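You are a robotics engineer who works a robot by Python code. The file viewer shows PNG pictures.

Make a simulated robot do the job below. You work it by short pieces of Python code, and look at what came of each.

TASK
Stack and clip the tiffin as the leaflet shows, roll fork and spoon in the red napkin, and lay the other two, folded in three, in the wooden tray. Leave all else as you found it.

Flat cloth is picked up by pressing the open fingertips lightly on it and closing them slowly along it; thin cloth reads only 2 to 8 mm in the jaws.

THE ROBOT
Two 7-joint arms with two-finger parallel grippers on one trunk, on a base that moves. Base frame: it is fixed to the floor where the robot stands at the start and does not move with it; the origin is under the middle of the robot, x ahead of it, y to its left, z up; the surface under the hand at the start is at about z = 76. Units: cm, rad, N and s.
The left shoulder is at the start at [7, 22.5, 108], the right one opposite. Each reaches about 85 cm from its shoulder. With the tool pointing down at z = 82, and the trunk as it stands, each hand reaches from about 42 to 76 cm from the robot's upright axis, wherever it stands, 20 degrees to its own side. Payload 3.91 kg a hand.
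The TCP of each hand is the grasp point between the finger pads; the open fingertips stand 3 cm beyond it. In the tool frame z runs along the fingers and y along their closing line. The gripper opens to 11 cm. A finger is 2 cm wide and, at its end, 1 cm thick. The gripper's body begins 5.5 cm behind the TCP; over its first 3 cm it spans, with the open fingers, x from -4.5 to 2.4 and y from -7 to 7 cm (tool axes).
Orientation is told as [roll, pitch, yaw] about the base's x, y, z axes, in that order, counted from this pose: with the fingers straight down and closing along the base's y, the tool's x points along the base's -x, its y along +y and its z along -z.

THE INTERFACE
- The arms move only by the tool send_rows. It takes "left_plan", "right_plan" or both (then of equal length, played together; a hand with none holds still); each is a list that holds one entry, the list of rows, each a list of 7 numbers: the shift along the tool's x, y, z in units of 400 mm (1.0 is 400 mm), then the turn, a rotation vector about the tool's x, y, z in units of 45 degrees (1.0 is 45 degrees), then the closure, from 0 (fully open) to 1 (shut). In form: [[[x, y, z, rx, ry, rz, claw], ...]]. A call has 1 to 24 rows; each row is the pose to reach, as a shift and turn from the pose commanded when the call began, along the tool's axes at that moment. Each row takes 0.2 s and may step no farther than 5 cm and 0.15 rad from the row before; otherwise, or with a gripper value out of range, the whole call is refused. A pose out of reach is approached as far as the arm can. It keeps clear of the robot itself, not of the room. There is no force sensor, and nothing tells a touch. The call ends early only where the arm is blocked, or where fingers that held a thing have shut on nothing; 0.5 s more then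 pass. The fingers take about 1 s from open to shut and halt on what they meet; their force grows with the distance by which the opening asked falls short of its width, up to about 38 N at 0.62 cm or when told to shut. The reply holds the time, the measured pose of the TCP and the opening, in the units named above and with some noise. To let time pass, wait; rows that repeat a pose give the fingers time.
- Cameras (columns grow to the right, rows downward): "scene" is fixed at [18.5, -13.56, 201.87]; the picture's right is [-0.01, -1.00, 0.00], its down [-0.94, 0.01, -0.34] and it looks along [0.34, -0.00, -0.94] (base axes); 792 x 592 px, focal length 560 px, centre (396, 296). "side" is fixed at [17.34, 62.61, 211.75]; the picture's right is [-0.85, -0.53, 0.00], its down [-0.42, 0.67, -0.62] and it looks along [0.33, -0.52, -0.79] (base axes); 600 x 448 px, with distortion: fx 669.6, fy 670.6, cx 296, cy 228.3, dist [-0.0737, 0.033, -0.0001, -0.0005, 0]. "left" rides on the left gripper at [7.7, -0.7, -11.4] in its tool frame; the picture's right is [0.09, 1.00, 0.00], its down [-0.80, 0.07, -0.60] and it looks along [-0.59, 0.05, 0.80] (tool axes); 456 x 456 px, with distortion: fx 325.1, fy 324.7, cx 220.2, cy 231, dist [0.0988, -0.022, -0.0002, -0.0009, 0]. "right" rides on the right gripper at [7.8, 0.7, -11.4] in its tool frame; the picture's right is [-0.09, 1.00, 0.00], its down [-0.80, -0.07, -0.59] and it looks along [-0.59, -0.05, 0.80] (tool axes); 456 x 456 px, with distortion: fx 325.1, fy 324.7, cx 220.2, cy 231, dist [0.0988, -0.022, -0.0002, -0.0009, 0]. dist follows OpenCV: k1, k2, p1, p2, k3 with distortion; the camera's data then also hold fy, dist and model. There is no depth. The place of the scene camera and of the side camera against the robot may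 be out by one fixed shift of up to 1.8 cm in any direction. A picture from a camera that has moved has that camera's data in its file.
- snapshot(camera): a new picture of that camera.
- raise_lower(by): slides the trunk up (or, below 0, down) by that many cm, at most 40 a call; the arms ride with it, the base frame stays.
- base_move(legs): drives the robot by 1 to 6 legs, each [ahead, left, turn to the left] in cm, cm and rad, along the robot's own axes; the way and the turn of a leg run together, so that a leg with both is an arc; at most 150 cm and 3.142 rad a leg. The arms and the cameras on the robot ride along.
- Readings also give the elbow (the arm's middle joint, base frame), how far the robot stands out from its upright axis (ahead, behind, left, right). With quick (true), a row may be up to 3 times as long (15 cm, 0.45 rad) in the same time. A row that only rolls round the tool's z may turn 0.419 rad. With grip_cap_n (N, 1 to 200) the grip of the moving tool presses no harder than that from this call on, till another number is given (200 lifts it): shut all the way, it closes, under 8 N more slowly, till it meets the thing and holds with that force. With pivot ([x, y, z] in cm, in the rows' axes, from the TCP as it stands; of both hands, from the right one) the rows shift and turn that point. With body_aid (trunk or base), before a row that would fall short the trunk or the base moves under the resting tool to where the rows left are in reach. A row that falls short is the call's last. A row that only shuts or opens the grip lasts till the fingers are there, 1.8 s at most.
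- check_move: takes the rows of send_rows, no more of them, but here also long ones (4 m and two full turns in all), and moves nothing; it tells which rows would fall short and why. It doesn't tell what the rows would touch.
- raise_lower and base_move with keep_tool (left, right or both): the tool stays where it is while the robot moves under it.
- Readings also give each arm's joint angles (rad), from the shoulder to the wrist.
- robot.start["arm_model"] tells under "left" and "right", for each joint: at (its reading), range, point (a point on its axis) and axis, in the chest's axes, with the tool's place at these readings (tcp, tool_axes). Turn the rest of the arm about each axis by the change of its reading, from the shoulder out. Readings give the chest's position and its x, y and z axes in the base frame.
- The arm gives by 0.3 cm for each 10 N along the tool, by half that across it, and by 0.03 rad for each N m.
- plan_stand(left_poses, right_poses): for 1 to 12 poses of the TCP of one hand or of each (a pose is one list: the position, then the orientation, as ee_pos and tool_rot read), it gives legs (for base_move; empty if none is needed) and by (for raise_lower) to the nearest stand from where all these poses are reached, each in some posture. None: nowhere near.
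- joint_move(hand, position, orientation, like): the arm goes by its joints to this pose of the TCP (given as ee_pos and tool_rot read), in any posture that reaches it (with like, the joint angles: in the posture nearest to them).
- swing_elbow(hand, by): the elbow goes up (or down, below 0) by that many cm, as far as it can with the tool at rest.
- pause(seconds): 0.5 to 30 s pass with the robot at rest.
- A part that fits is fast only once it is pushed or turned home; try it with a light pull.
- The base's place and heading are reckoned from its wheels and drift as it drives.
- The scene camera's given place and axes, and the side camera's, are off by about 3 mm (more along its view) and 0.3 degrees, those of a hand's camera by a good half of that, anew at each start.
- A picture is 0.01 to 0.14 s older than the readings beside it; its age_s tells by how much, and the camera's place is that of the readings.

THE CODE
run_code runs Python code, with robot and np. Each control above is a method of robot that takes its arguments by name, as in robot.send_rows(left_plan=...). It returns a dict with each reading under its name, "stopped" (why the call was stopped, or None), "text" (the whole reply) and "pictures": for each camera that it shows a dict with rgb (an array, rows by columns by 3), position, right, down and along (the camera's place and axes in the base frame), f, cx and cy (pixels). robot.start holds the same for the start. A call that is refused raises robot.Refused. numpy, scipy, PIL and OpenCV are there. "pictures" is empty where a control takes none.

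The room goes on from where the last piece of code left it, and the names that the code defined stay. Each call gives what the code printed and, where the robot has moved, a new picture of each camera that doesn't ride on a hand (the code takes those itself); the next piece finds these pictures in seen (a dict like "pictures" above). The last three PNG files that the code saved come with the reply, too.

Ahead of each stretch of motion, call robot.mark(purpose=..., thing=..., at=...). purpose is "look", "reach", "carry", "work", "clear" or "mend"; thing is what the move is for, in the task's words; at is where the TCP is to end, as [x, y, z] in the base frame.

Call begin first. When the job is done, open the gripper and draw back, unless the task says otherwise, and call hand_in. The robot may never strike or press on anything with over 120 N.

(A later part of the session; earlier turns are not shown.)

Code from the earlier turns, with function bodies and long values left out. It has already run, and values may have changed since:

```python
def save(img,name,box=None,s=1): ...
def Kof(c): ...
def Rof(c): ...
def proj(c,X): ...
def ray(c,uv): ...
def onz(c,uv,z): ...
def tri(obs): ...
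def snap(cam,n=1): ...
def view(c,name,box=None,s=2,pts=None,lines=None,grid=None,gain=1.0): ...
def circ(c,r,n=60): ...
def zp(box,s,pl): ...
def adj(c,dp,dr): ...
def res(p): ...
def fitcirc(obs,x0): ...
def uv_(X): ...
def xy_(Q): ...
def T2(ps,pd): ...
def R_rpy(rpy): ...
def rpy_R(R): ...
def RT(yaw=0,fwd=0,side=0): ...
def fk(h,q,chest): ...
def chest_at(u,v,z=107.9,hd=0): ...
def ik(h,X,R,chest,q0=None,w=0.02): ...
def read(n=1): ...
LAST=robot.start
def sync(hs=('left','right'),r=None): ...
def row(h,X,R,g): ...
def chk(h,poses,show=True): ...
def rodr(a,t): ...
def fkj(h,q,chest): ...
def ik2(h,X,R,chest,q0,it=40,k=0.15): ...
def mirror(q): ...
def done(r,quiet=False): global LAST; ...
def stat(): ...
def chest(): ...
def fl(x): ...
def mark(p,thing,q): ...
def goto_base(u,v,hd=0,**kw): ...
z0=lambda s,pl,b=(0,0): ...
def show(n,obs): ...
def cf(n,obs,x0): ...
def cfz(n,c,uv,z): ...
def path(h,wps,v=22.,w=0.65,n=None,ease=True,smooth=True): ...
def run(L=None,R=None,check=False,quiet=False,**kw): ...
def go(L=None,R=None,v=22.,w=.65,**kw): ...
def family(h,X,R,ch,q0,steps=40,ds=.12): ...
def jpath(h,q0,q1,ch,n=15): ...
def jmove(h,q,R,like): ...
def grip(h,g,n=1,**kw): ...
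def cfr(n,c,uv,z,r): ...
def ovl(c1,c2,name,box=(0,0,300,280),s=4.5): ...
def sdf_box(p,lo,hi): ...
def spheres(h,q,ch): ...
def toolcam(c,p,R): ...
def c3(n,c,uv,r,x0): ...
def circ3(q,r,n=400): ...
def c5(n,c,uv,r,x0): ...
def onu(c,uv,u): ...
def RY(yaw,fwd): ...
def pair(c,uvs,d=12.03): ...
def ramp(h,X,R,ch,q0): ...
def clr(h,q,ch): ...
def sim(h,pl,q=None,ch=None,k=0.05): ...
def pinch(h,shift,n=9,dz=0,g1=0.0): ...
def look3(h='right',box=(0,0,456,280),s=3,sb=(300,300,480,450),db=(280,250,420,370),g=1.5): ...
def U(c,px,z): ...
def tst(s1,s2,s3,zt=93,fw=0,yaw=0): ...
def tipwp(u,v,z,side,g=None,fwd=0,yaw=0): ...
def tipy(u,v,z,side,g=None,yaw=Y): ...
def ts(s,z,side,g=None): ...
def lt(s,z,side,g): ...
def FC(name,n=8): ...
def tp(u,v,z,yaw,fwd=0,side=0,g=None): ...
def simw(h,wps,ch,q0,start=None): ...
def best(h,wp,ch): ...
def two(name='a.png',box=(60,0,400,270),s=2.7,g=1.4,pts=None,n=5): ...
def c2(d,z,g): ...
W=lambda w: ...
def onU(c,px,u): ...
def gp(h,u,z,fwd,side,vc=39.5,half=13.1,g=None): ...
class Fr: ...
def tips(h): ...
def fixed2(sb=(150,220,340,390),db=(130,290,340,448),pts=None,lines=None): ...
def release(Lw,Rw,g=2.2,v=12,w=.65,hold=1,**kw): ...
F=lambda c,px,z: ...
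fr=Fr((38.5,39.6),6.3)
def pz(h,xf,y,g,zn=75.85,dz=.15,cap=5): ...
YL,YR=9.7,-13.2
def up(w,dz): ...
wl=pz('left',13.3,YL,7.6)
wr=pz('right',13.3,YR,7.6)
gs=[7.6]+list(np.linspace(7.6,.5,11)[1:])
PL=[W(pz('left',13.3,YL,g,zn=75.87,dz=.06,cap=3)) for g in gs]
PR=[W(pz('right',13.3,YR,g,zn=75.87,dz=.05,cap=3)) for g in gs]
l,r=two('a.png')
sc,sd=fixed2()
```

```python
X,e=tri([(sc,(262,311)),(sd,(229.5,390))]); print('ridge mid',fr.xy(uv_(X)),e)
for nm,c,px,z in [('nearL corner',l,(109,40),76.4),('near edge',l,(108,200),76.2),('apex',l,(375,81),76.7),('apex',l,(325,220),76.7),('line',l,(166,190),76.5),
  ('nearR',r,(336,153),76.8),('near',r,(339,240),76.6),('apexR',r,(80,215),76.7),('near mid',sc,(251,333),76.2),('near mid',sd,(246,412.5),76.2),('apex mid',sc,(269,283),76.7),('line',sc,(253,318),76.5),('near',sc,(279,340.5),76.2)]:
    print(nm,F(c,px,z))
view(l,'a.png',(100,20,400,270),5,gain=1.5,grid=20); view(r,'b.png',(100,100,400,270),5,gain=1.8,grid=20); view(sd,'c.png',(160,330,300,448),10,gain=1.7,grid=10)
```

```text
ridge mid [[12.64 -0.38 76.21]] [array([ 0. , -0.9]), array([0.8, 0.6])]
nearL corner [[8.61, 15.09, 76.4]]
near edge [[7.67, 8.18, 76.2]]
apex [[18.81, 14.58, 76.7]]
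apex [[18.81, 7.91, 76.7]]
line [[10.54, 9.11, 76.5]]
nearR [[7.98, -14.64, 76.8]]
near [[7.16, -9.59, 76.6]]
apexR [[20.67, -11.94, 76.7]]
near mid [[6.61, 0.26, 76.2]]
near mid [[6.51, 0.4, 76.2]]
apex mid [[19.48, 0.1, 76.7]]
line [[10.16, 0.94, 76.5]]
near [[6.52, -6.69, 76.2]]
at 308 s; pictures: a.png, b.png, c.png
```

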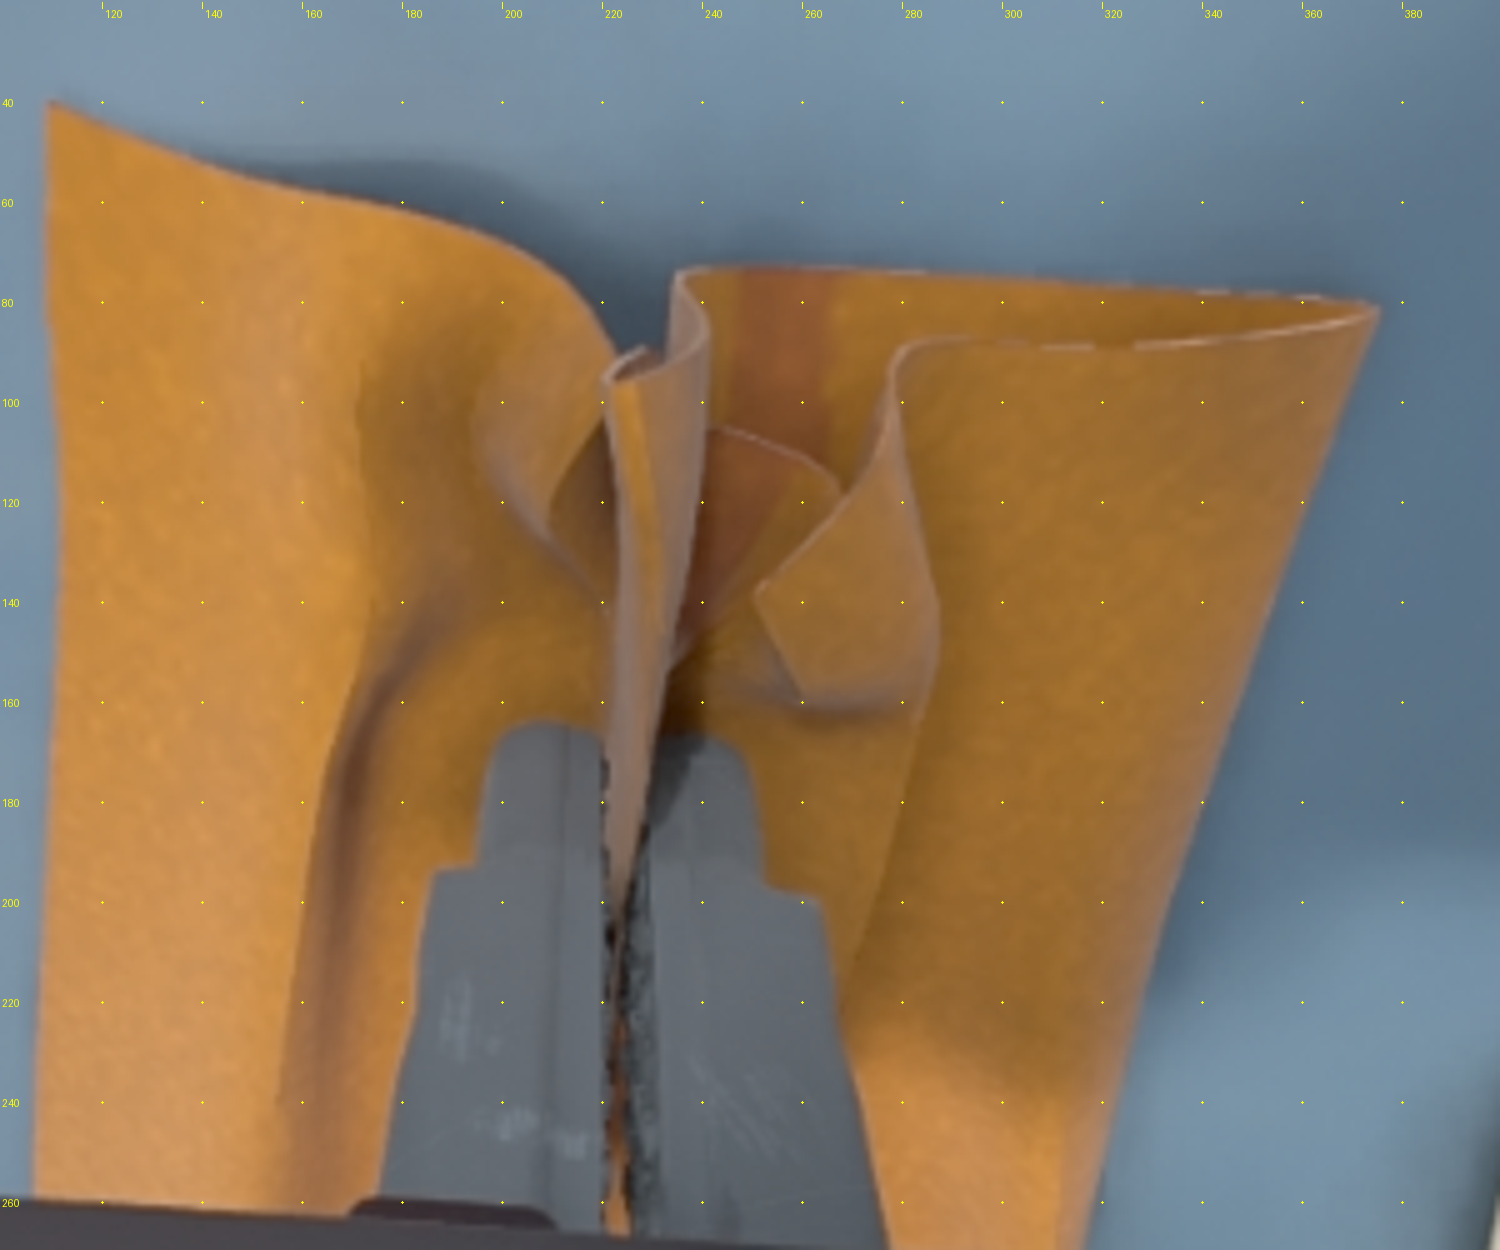

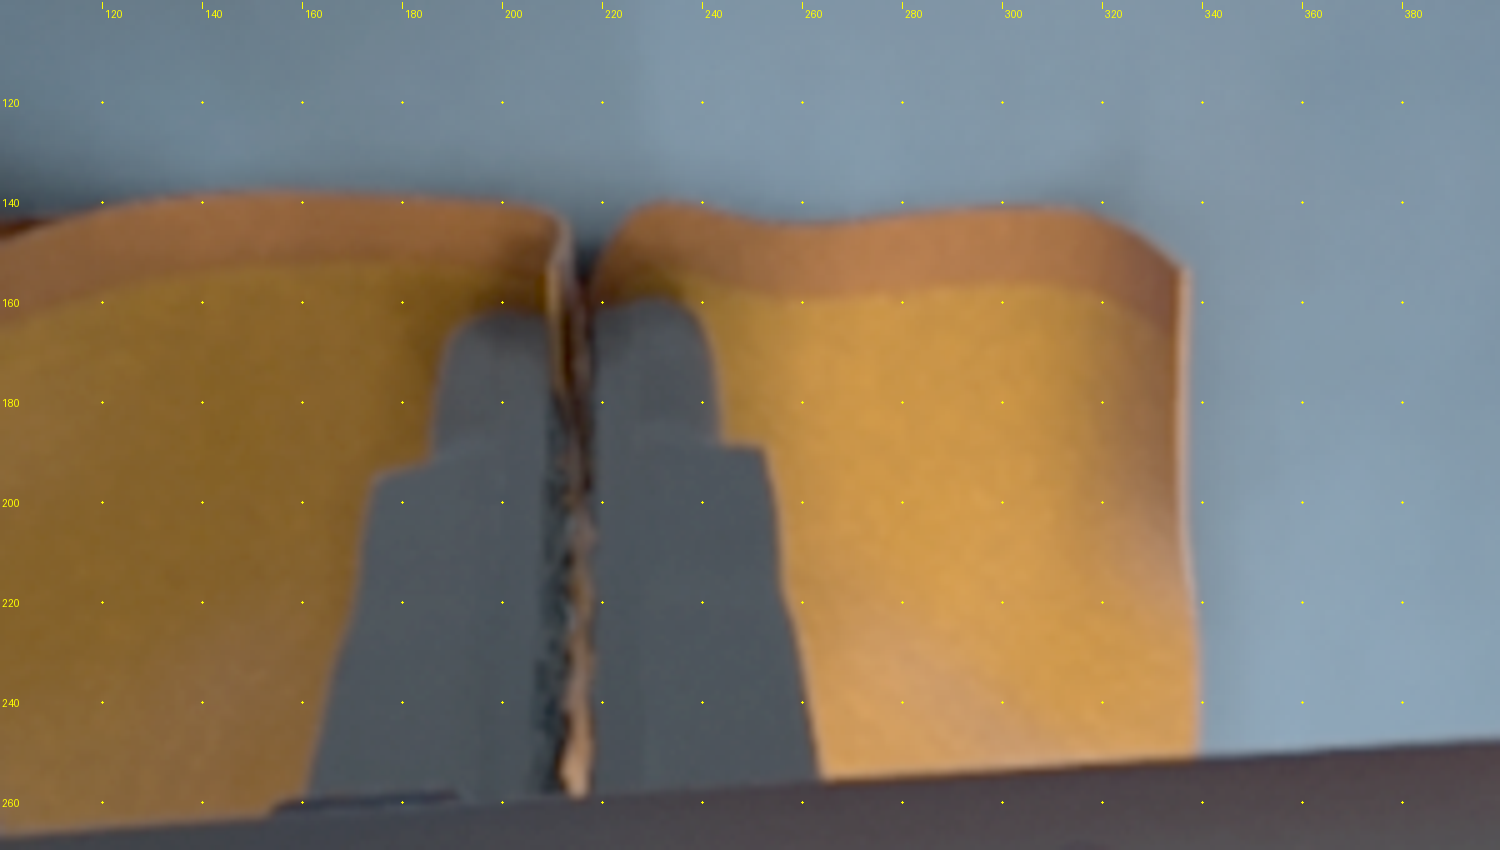

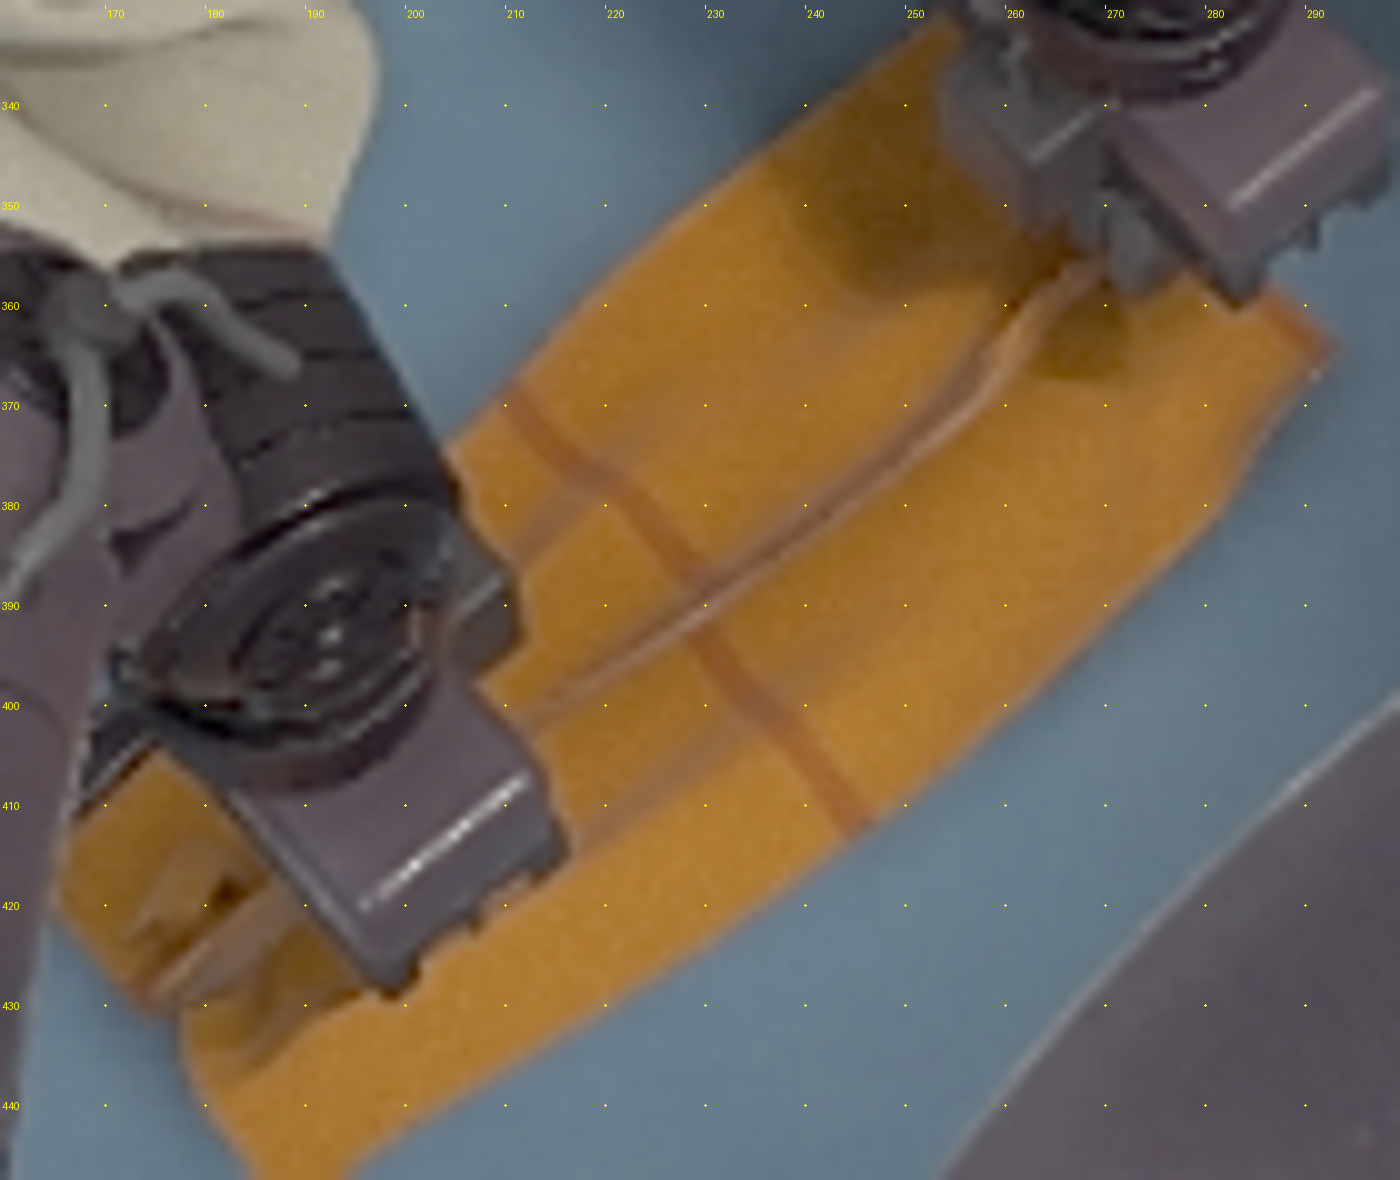

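```python
def carry(u,v,z,fwd,ang=0,half=11.45,g=None):
    f=Fr((u,v),ang); return f.w('left',0,half,z,fwd,0,g),f.w('right',0,-half,z,fwd,0,g)
c0=fr.uv(13.2,(YL+YR)/2,0); print(c0)
a1=carry(c0[0],c0[1],81,3,6.3); a2=carry(c0[0]-.5,c0[1],89,12,4)
mark('carry','orange napkin',a2[0][0])
go([a1[0],a2[0]],[a1[1],a2[1]],v=14)
l,r=two('a.png'); sc,sd=fixed2()
```

```text
[51.81 39.31  0.  ]
left uv [49.94 50.46 92.03] z [ 0.21  0.02 -0.98] x [-0.07  1.    0.  ] open 0.23 q [ 0.59  0.33 -0.91  1.4  -1.25 -1.06  0.55] elb [ 25.89  74.47 117.  ]
right uv [51.58 27.8  91.95] z [ 0.21  0.02 -0.98] x [ 0.07 -1.   -0.  ] open 0.26 q [ 0.85  0.64 -1.28  1.48 -1.1  -0.65  0.48] elb [ 27.83   4.81 124.1 ]
base [ 1.75 44.06] hd -0.2 chest z 140.37 t 309.6
 err left [ 0.05 -0.23  0.1 ] [ 0.12 -0.08  0.13]
 err right [ 0.09 -0.05  0.02] [0.28 0.05 0.04]
at 310 s; pictures: scene, side, a.png, b.png, c.png
```

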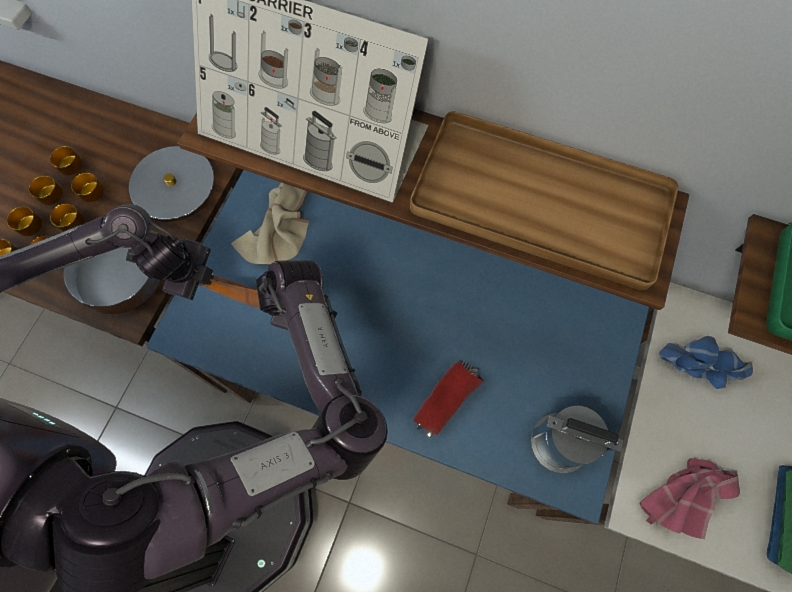

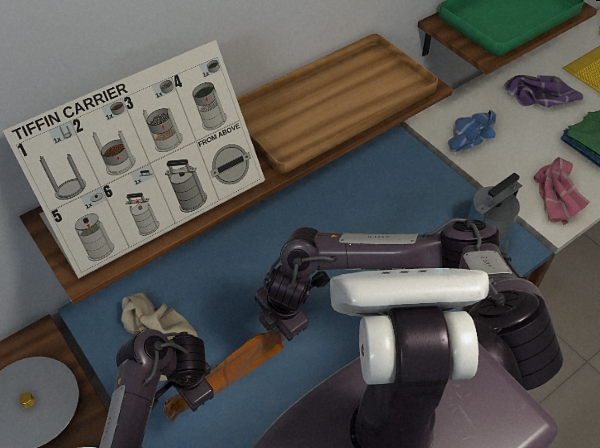

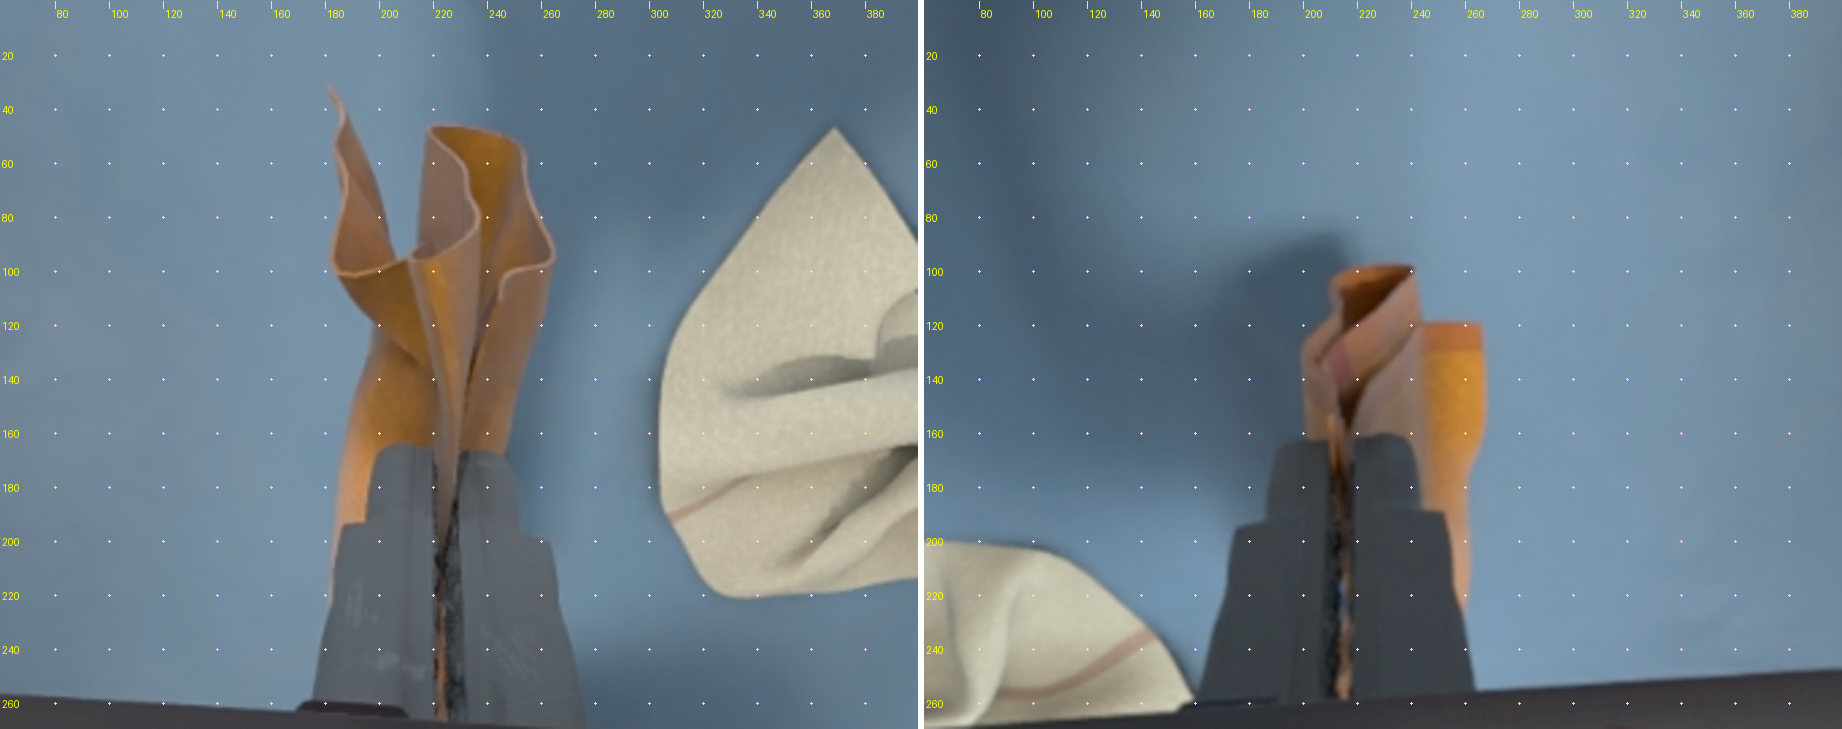

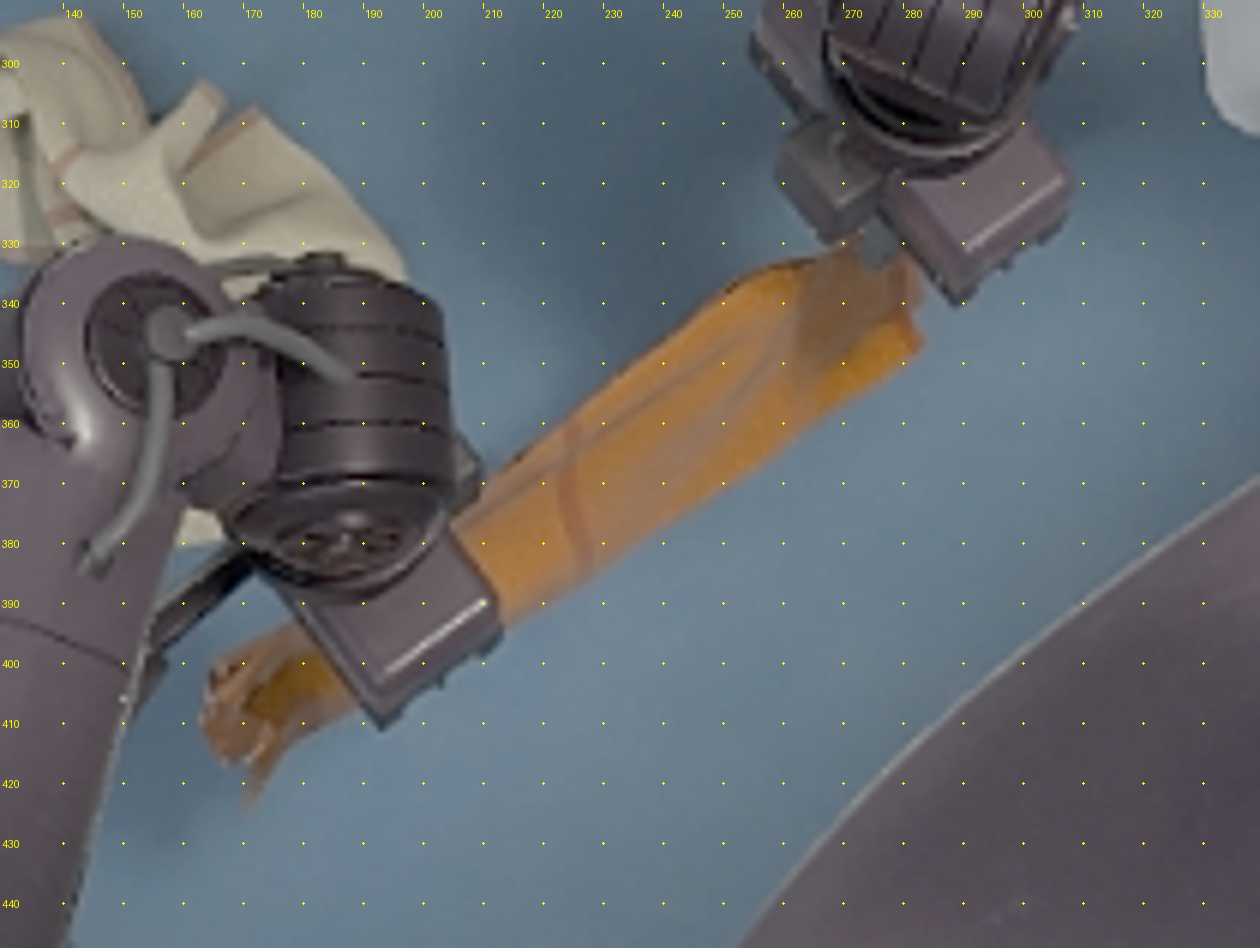

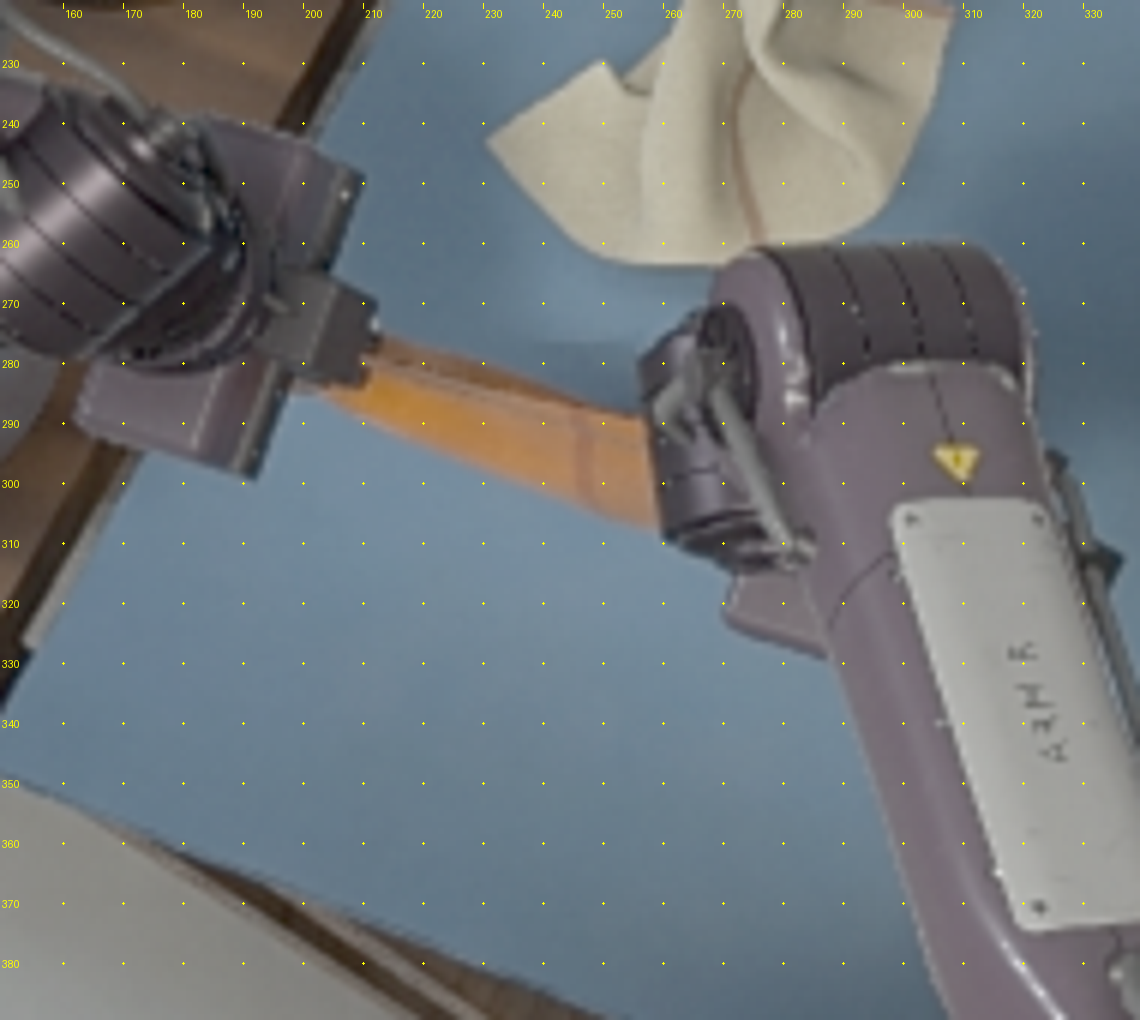

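```python
for nm,p1,p2 in [('rim farL',(447,113),None),('rim farR',(676,182),None),('rim nearL',(411,201),None),('rim nearR',(651,284),None)]:
    print(nm,U(sc,p1,112))
for p in [(560,143.5),(530,242.5),(427,156),(667,232)]: print(U(sc,p,112))
for p in [(560,158.5),(530,239)]: print('floor',U(sc,p,108.9))
b1=carry(54,41,105,30,1); b2=carry(56,42.6,121.5,45,0)
go([b1[0],b2[0]],[b1[1],b2[1]],check=True)
qs={}
for i,h in enumerate(('left','right')):
    qs[h]=simw(h,[b1[i],b2[i]],chest(),LAST[h+'_joint angles'])
for bu in (8,12,16):
  print('base u',bu)
  ch=chest_at(bu,-11.2,140.4)
  st=carry(56-1.75+bu,-12.65,121.5,45)
  wps=[carry(87,-12.65,121,50),carry(89.5,-12.65,114,55),carry(86.5,-12.65,109.8,45),carry(80,-12.65,112,30)]
  for i,h in enumerate(('left','right')):
    simw(h,[w[i] for w in wps],ch,qs[h],start=st[i])
print(uv_(LAST['chest position']))
```

```text
rim farL [[ 92.76  11.56 112.  ]]
rim farR [[ 93.16 -33.46 112.  ]]
rim nearL [[ 71.85  11.38 112.  ]]
rim nearR [[ 71.25 -33.33 112.  ]]
[[ 93.74 -11.01 112.  ]]
[[ 71.48 -11.43 112.  ]]
[[ 82.05  11.9  112.  ]]
[[ 82.24 -33.95 112.  ]]
floor [[ 92.8  -12.14 108.9 ]]
floor [[ 73.85 -11.48 108.9 ]]
9 rows: every row is in reach
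left n 9 maxerr 2.39 minmg 0.01 shelf 13.4 tif 70.9 q [ 1.79  0.64 -1.66  2.11 -1.43 -0.61  1.44] elb [ 33.95  82.67 145.46]
right n 9 maxerr 0.42 minmg 0.01 shelf 12.4 tif 40.2 q [ 1.66  0.74 -1.53  2.13 -1.45 -0.66  1.33] elb [ 32.17   2.47 142.67]
base u 8
left n 15 maxerr 0.00 minmg 0.14 shelf 2.3 tif 35.9 q [ 1.61  0.27 -1.75  1.02 -1.06 -0.24  0.73] elb [ 44.11  17.72 141.15]
right n 15 maxerr 0.00 minmg 0.13 shelf 2.3 tif 25.9 q [ 1.55  0.37 -1.64  1.06 -1.08 -0.3   0.63] elb [ 43.37 -42.45 139.92]
base u 12
left n 13 maxerr 0.00 minmg 0.15 shelf 2.2 tif 36.7 q [ 1.62  0.38 -1.75  1.26 -1.1  -0.31  0.85] elb [ 47.29  20.75 141.63]
right n 13 maxerr 0.00 minmg 0.13 shelf 2.2 tif 26.9 q [ 1.56  0.48 -1.63  1.3  -1.13 -0.37  0.75] elb [ 46.24 -45.48 140.04]
base u 16
left n 12 maxerr 0.00 minmg 0.14 shelf 2.2 tif 37.4 q [ 1.64  0.46 -1.75  1.47 -1.14 -0.36  0.97] elb [ 50.45  22.98 142.05]
right n 12 maxerr 0.00 minmg 0.13 shelf 2.2 tif 27.8 q [ 1.56  0.56 -1.64  1.5  -1.17 -0.41  0.87] elb [ 49.13 -47.77 140.21]
[  2.36  43.73 140.37]
at 310 s; pictures: scene, side
```

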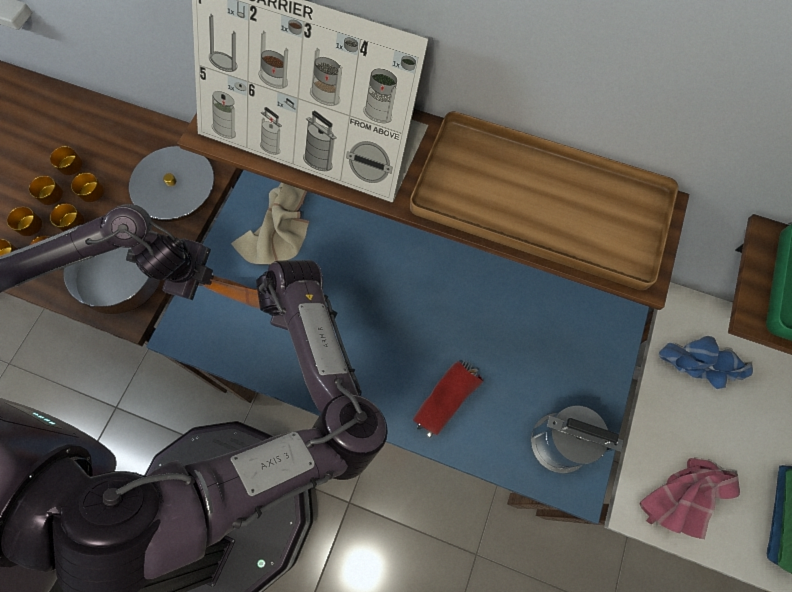

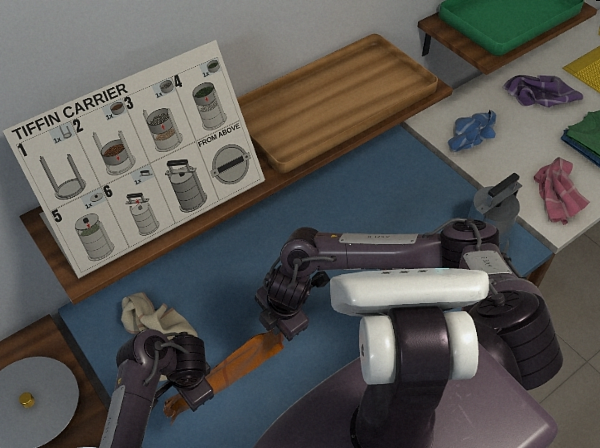

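```python
for uu,zz,ff in[(60,120.5,40),(62,120.5,40),(61,120.5,30),(60,112,35)]:
    print(uu,zz,ff)
    b1=carry(57,41,103,25,1); b2=carry(uu,42.6,zz,ff,0)
    for i,h in enumerate(('left','right')):
        qs[h]=simw(h,[b1[i],b2[i]],chest(),LAST[h+'_joint angles'])
print([j['range'] for j in robot.start['arm_model']['left']['joints']] if 'joints' in robot.start['arm_model']['left'] else robot.start['arm_model']['left'].keys())
```

```text
60 120.5 40
left n 9 maxerr 1.66 minmg 0.01 shelf 10.6 tif 70.9 q [ 1.62  0.62 -1.48  1.89 -1.44 -0.59  1.21] elb [ 34.8   82.1  141.67]
right n 9 maxerr 0.04 minmg 0.01 shelf 10.0 tif 40.4 q [ 1.54  0.69 -1.39  1.91 -1.45 -0.62  1.12] elb [ 33.17   3.63 139.95]
62 120.5 40
left n 9 maxerr 1.52 minmg 0.01 shelf 10.8 tif 70.9 q [ 1.56  0.6  -1.41  1.8  -1.43 -0.62  1.12] elb [ 35.12  81.61 140.22]
right n 9 maxerr 0.00 minmg 0.03 shelf 10.2 tif 40.4 q [ 1.5   0.67 -1.34  1.83 -1.43 -0.63  1.04] elb [ 33.55   4.21 139.07]
61 120.5 30
left n 9 maxerr 1.90 minmg 0.01 shelf 10.7 tif 70.9 q [ 1.72  0.56 -1.55  1.71 -1.44 -0.34  1.13] elb [ 35.48  80.44 144.25]
right n 9 maxerr 0.25 minmg 0.01 shelf 10.2 tif 40.4 q [ 1.68  0.62 -1.5   1.73 -1.44 -0.36  1.07] elb [ 34.22   5.39 143.24]
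60 112 35
left n 7 maxerr 1.49 minmg 0.01 shelf 10.8 tif 70.8 q [ 1.2   0.58 -1.2   1.77 -1.45 -0.82  0.98] elb [ 33.78  81.19 131.37]
right n 7 maxerr 0.00 minmg 0.10 shelf 10.2 tif 40.4 q [ 1.24  0.67 -1.26  1.8  -1.37 -0.76  0.93] elb [ 32.43   4.22 132.94]
dict_keys(['at', 'range', 'point', 'axis', 'slides', 'tcp', 'tool_axes'])
at 310 s; pictures: none, as the robot has not moved
```

```python
print(robot.start['arm_model']['left']['range'])
b1=carry(58,40,102,20,1.5); b2=carry(62,41.5,120.5,40,0)
for i,h in enumerate(('left','right')):
    qs[h]=simw(h,[b1[i],b2[i]],chest(),LAST[h+'_joint angles'])
rr=go([b1[0],b2[0]],[b1[1],b2[1]],check=True)
if 'every row is in reach' in rr['text']:
    mark('carry','orange napkin',b2[0][0])
    go([b1[0],b2[0]],[b1[1],b2[1]],v=20)
    l,r=two('a.png')
```

```text
[[-1.15192, 2.96706], [-0.40143, 2.56563], [-2.56563, 2.56563], [0.03491, 2.51327], [-1.46608, 1.46608], [-2.00713, 2.00713], [-3.00197, 3.00197]]
left n 9 maxerr 2.13 minmg 0.01 shelf 8.6 tif 70.7 q [ 1.58  0.57 -1.43  1.79 -1.44 -0.62  1.14] elb [ 35.64  80.69 140.65]
right n 9 maxerr 0.00 minmg 0.05 shelf 8.2 tif 40.5 q [ 1.49  0.7  -1.33  1.84 -1.41 -0.63  1.01] elb [ 32.92   3.35 138.95]
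9 rows: every row is in reach
left uv [ 59.96  52.67 122.87] z [ 0.64 -0.   -0.77] x [0. 1. 0.] open 0.23 q [ 1.62  0.57 -1.49  1.81 -1.41 -0.59  1.17] elb [ 35.2   80.62 142.  ]
right uv [ 59.91  29.9  122.9 ] z [ 0.64 -0.   -0.77] x [-0. -1.  0.] open 0.26 q [ 1.69  0.72 -1.57  1.88 -1.31 -0.53  1.09] elb [ 32.31   2.9  143.3 ]
base [ 1.76 44.06] hd -0.2 chest z 140.49 t 313.2
 err left [-0.12 -0.28  0.07] [ 0.11  0.12 -0.16]
 err right [-0.16 -0.15  0.1 ] [ 0.    0.12 -0.03]
at 313 s; pictures: scene, side, a.png
```

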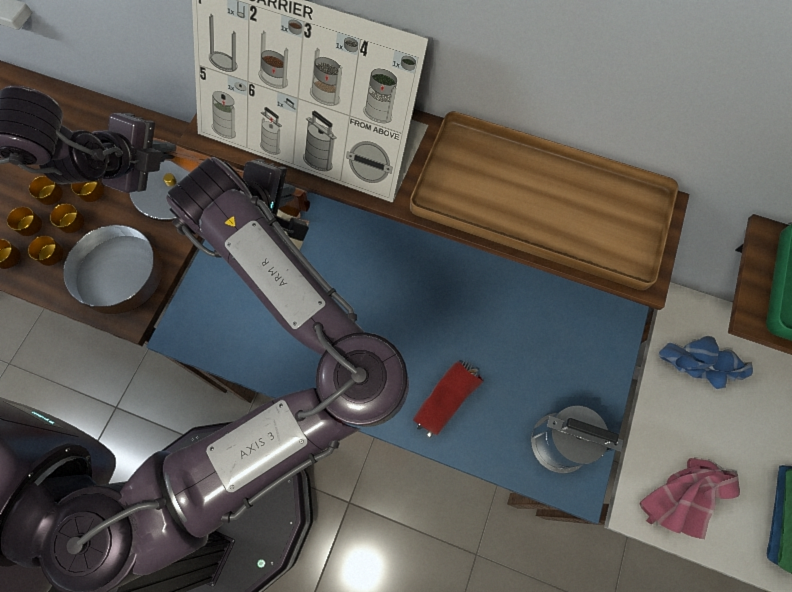

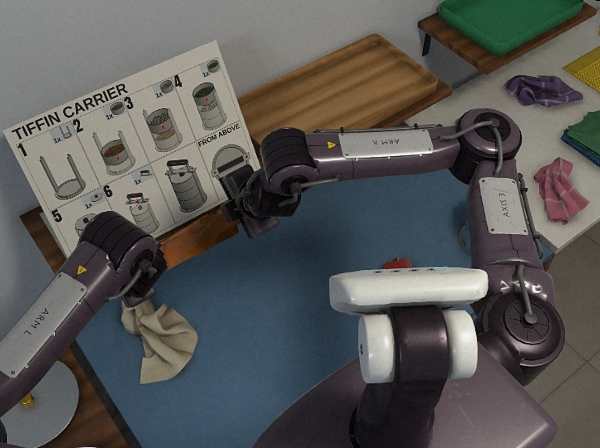

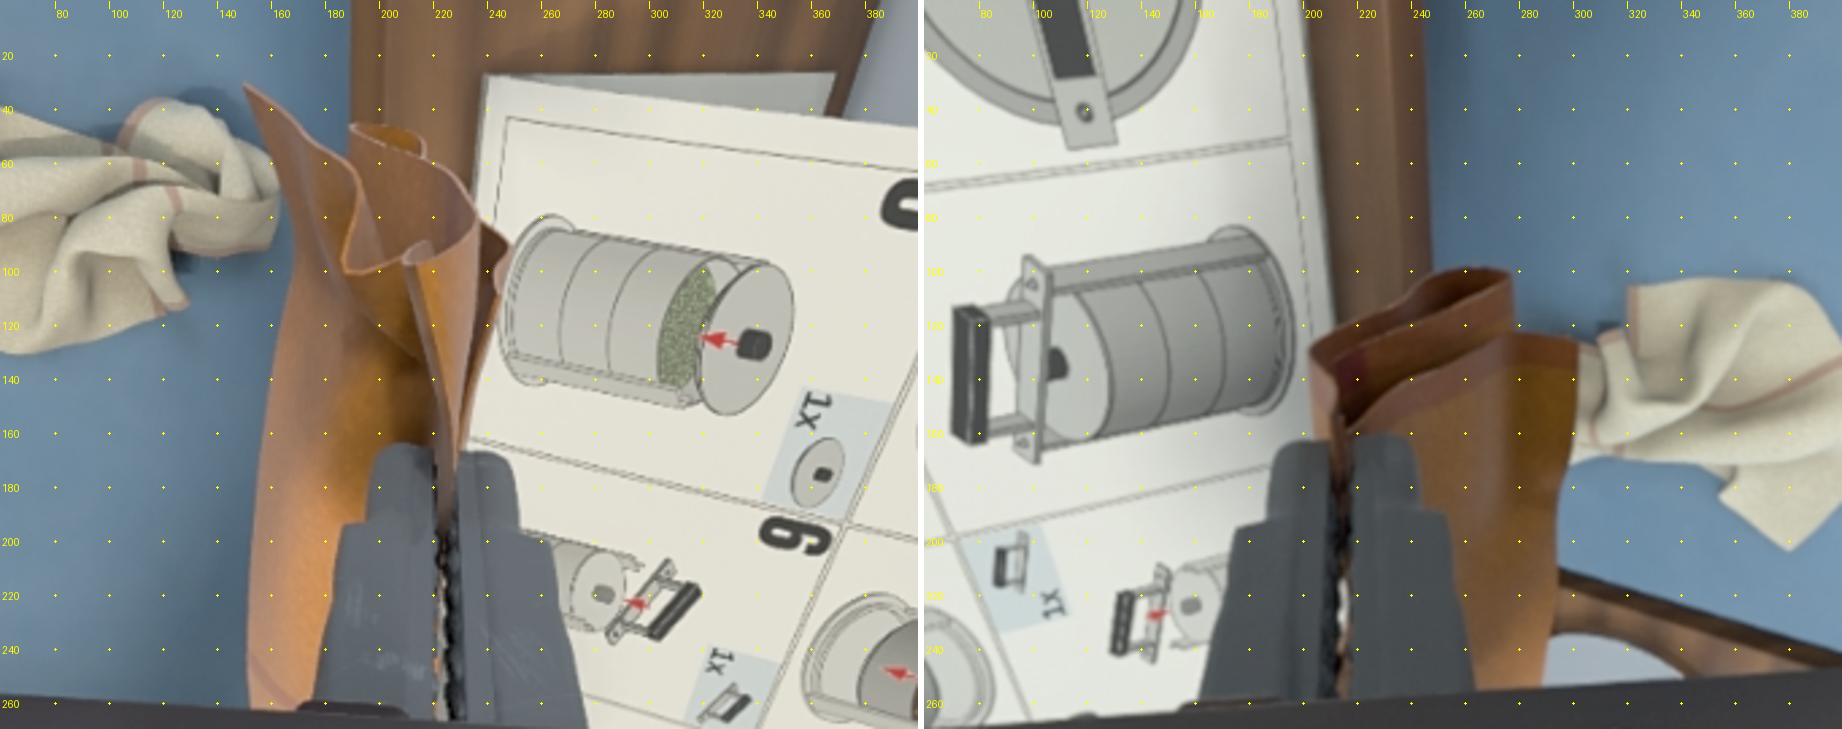

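```python
def onV(c,px,v):
    o=uv_(c['position']); d=uv_(ray(c,np.array(px,float))[0]); return o+d*(v-o[1])/d[1]
print('tips',tips('left'),tips('right'))
for px in [(272,99),(250,103),(203,130),(277,124),(302,128)]: print('R',onV(r,px,27.6).round(1))
for px in [(150,31),(190,46),(215,52),(188,100),(248,90)]: print('L',onV(l,px,57.6).round(1))
mark('carry','orange napkin',[67,-1,123])
goto_base(9,-9.7,0); stat()
l,r=two('a.png',box=(0,0,456,280),s=2.1)
```

```text
tips [ 61.88  52.66 120.57] [ 61.83  29.9  120.6 ]
R [ 62.9  27.6 114.5]
R [ 63.7  27.6 115.6]
R [ 63.2  27.6 120.1]
R [ 60.4  27.6 117.9]
R [ 59.1  27.6 117.9]
L [ 64.7  57.6 109.9]
L [ 64.2  57.6 114.7]
L [ 64.6  57.6 116.4]
L [ 58.3  57.6 122.8]
L [ 61.   57.6 122.6]
left uv [ 67.19  -3.73 122.87] z [ 0.64 -0.   -0.77] x [0. 1. 0.] open 0.23 q [ 1.62  0.57 -1.49  1.81 -1.41 -0.59  1.17] elb [ 42.44  23.94 142.  ]
right uv [ 67.25 -26.46 122.91] z [ 0.64  0.   -0.77] x [ 0. -1.  0.] open 0.26 q [ 1.69  0.72 -1.57  1.88 -1.31 -0.53  1.09] elb [ 39.66 -53.74 143.3 ]
base [  8.83 -12.9 ] hd -0.2 chest z 140.49 t 317.0
left uv [ 67.19  -3.73 122.87] z [ 0.64 -0.   -0.77] x [0. 1. 0.] open 0.23 q [ 1.62  0.57 -1.49  1.81 -1.41 -0.59  1.17] elb [ 42.44  23.94 142.  ]
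right uv [ 67.25 -26.46 122.91] z [ 0.64  0.   -0.77] x [ 0. -1.  0.] open 0.26 q [ 1.69  0.72 -1.57  1.88 -1.31 -0.53  1.09] elb [ 39.66 -53.74 143.3 ]
base [  8.83 -12.9 ] hd -0.2 chest z 140.49 t 317.0
at 317 s; pictures: scene, side, a.png
```

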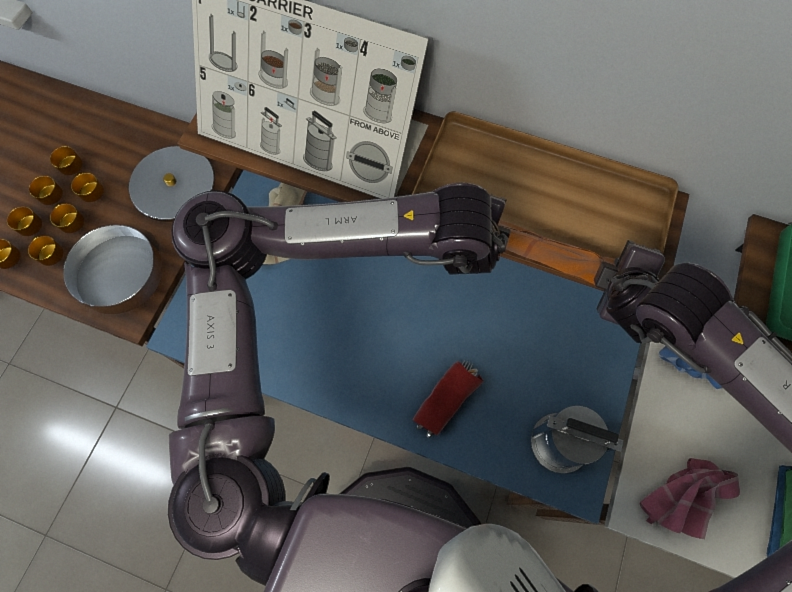

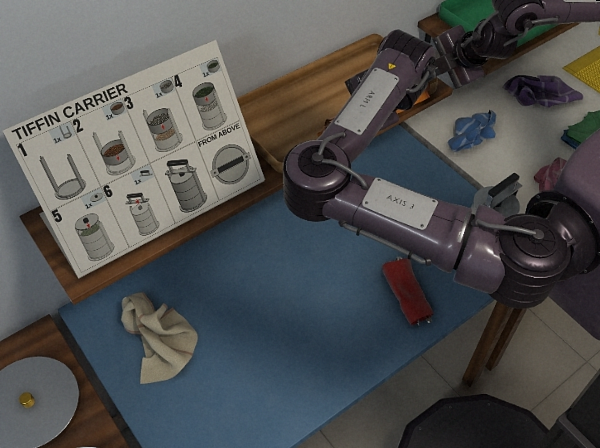

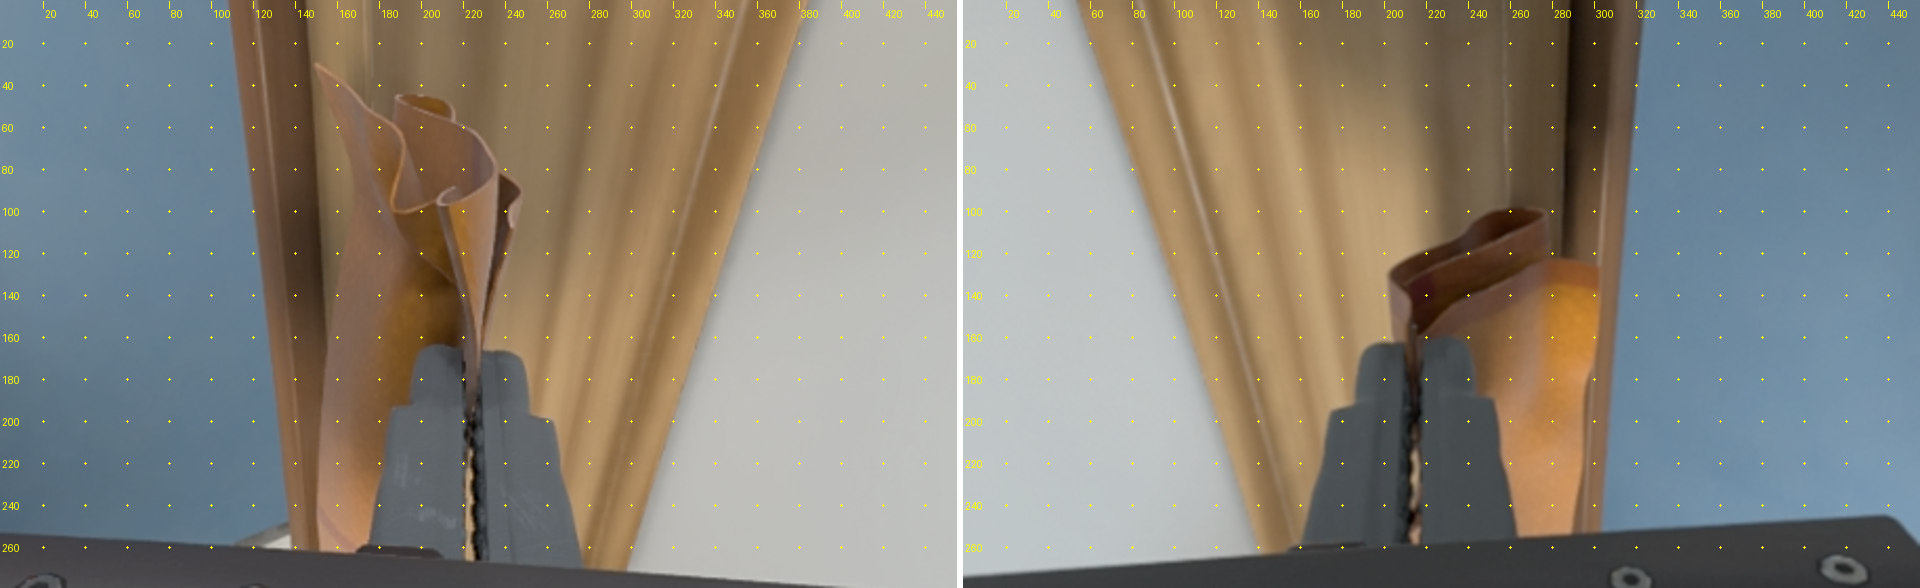

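```python
for nm,c,pxs,z in [('L near rim top',l,[(124,20),(133,130),(143,240)],112),('L shelf front',l,[(110,20),(123,140),(135,240)],108.4),('L far rim',l,[(378,10),(338,140),(301,260)],112),('L far floor',l,[(351,10),(316,140),(279,260)],108.9),
 ('R near rim',r,[(311,20),(305,100)],112),('R shelf',r,[(323,10),(313,130),(304,240)],108.4),('R far rim',r,[(55,10),(97,140),(141,258)],112),('R far floor',r,[(88,15),(122,140),(158,250)],108.9)]:
    print(nm,[U(c,p,z).round(1).tolist() for p in pxs])
sc=FC('scene',8); sd=FC('side',8)
P=[]
for h in ('left','right'):
    R=R_rpy(LAST[h+'_tool_rot']); p=np.array(LAST[h+'_ee_pos'])
    P+= [p+R@np.array(x) for x in ([0,0,3],[2.4,7,-5.5],[2.4,-7,-5.5],[-4.5,0,-5.5],[7.8,0,-11.4])]
view(sc,'b.png',(430,170,700,340),6,gain=1.6,grid=10,pts=np.array(P))
view(l,'c.png',None,2,gain=1.4,grid=20)
```

```text
L near rim top [[[69.1, 1.9, 112.0]], [[69.0, -3.8, 112.0]], [[69.2, -12.9, 112.0]]]
L shelf front [[[70.0, 1.5, 108.4]], [[70.0, -5.9, 108.4]], [[70.2, -15.7, 108.4]]]
L far rim [[[94.6, 3.0, 112.0]], [[95.2, -9.2, 112.0]], [[95.5, -28.4, 112.0]]]
L far floor [[[95.2, 2.7, 108.9]], [[95.6, -10.4, 108.9]], [[94.4, -30.1, 108.9]]]
R near rim [[[69.5, -32.1, 112.0]], [[69.4, -28.1, 112.0]]]
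R shelf [[[70.6, -32.2, 108.4]], [[70.5, -24.9, 108.4]], [[70.4, -14.3, 108.4]]]
R far rim [[[96.1, -33.1, 112.0]], [[96.6, -20.5, 112.0]], [[95.0, -2.3, 112.0]]]
R far floor [[[95.9, -32.4, 108.9]], [[96.3, -19.6, 108.9]], [[94.8, -1.8, 108.9]]]
at 317 s; pictures: b.png, c.png
```

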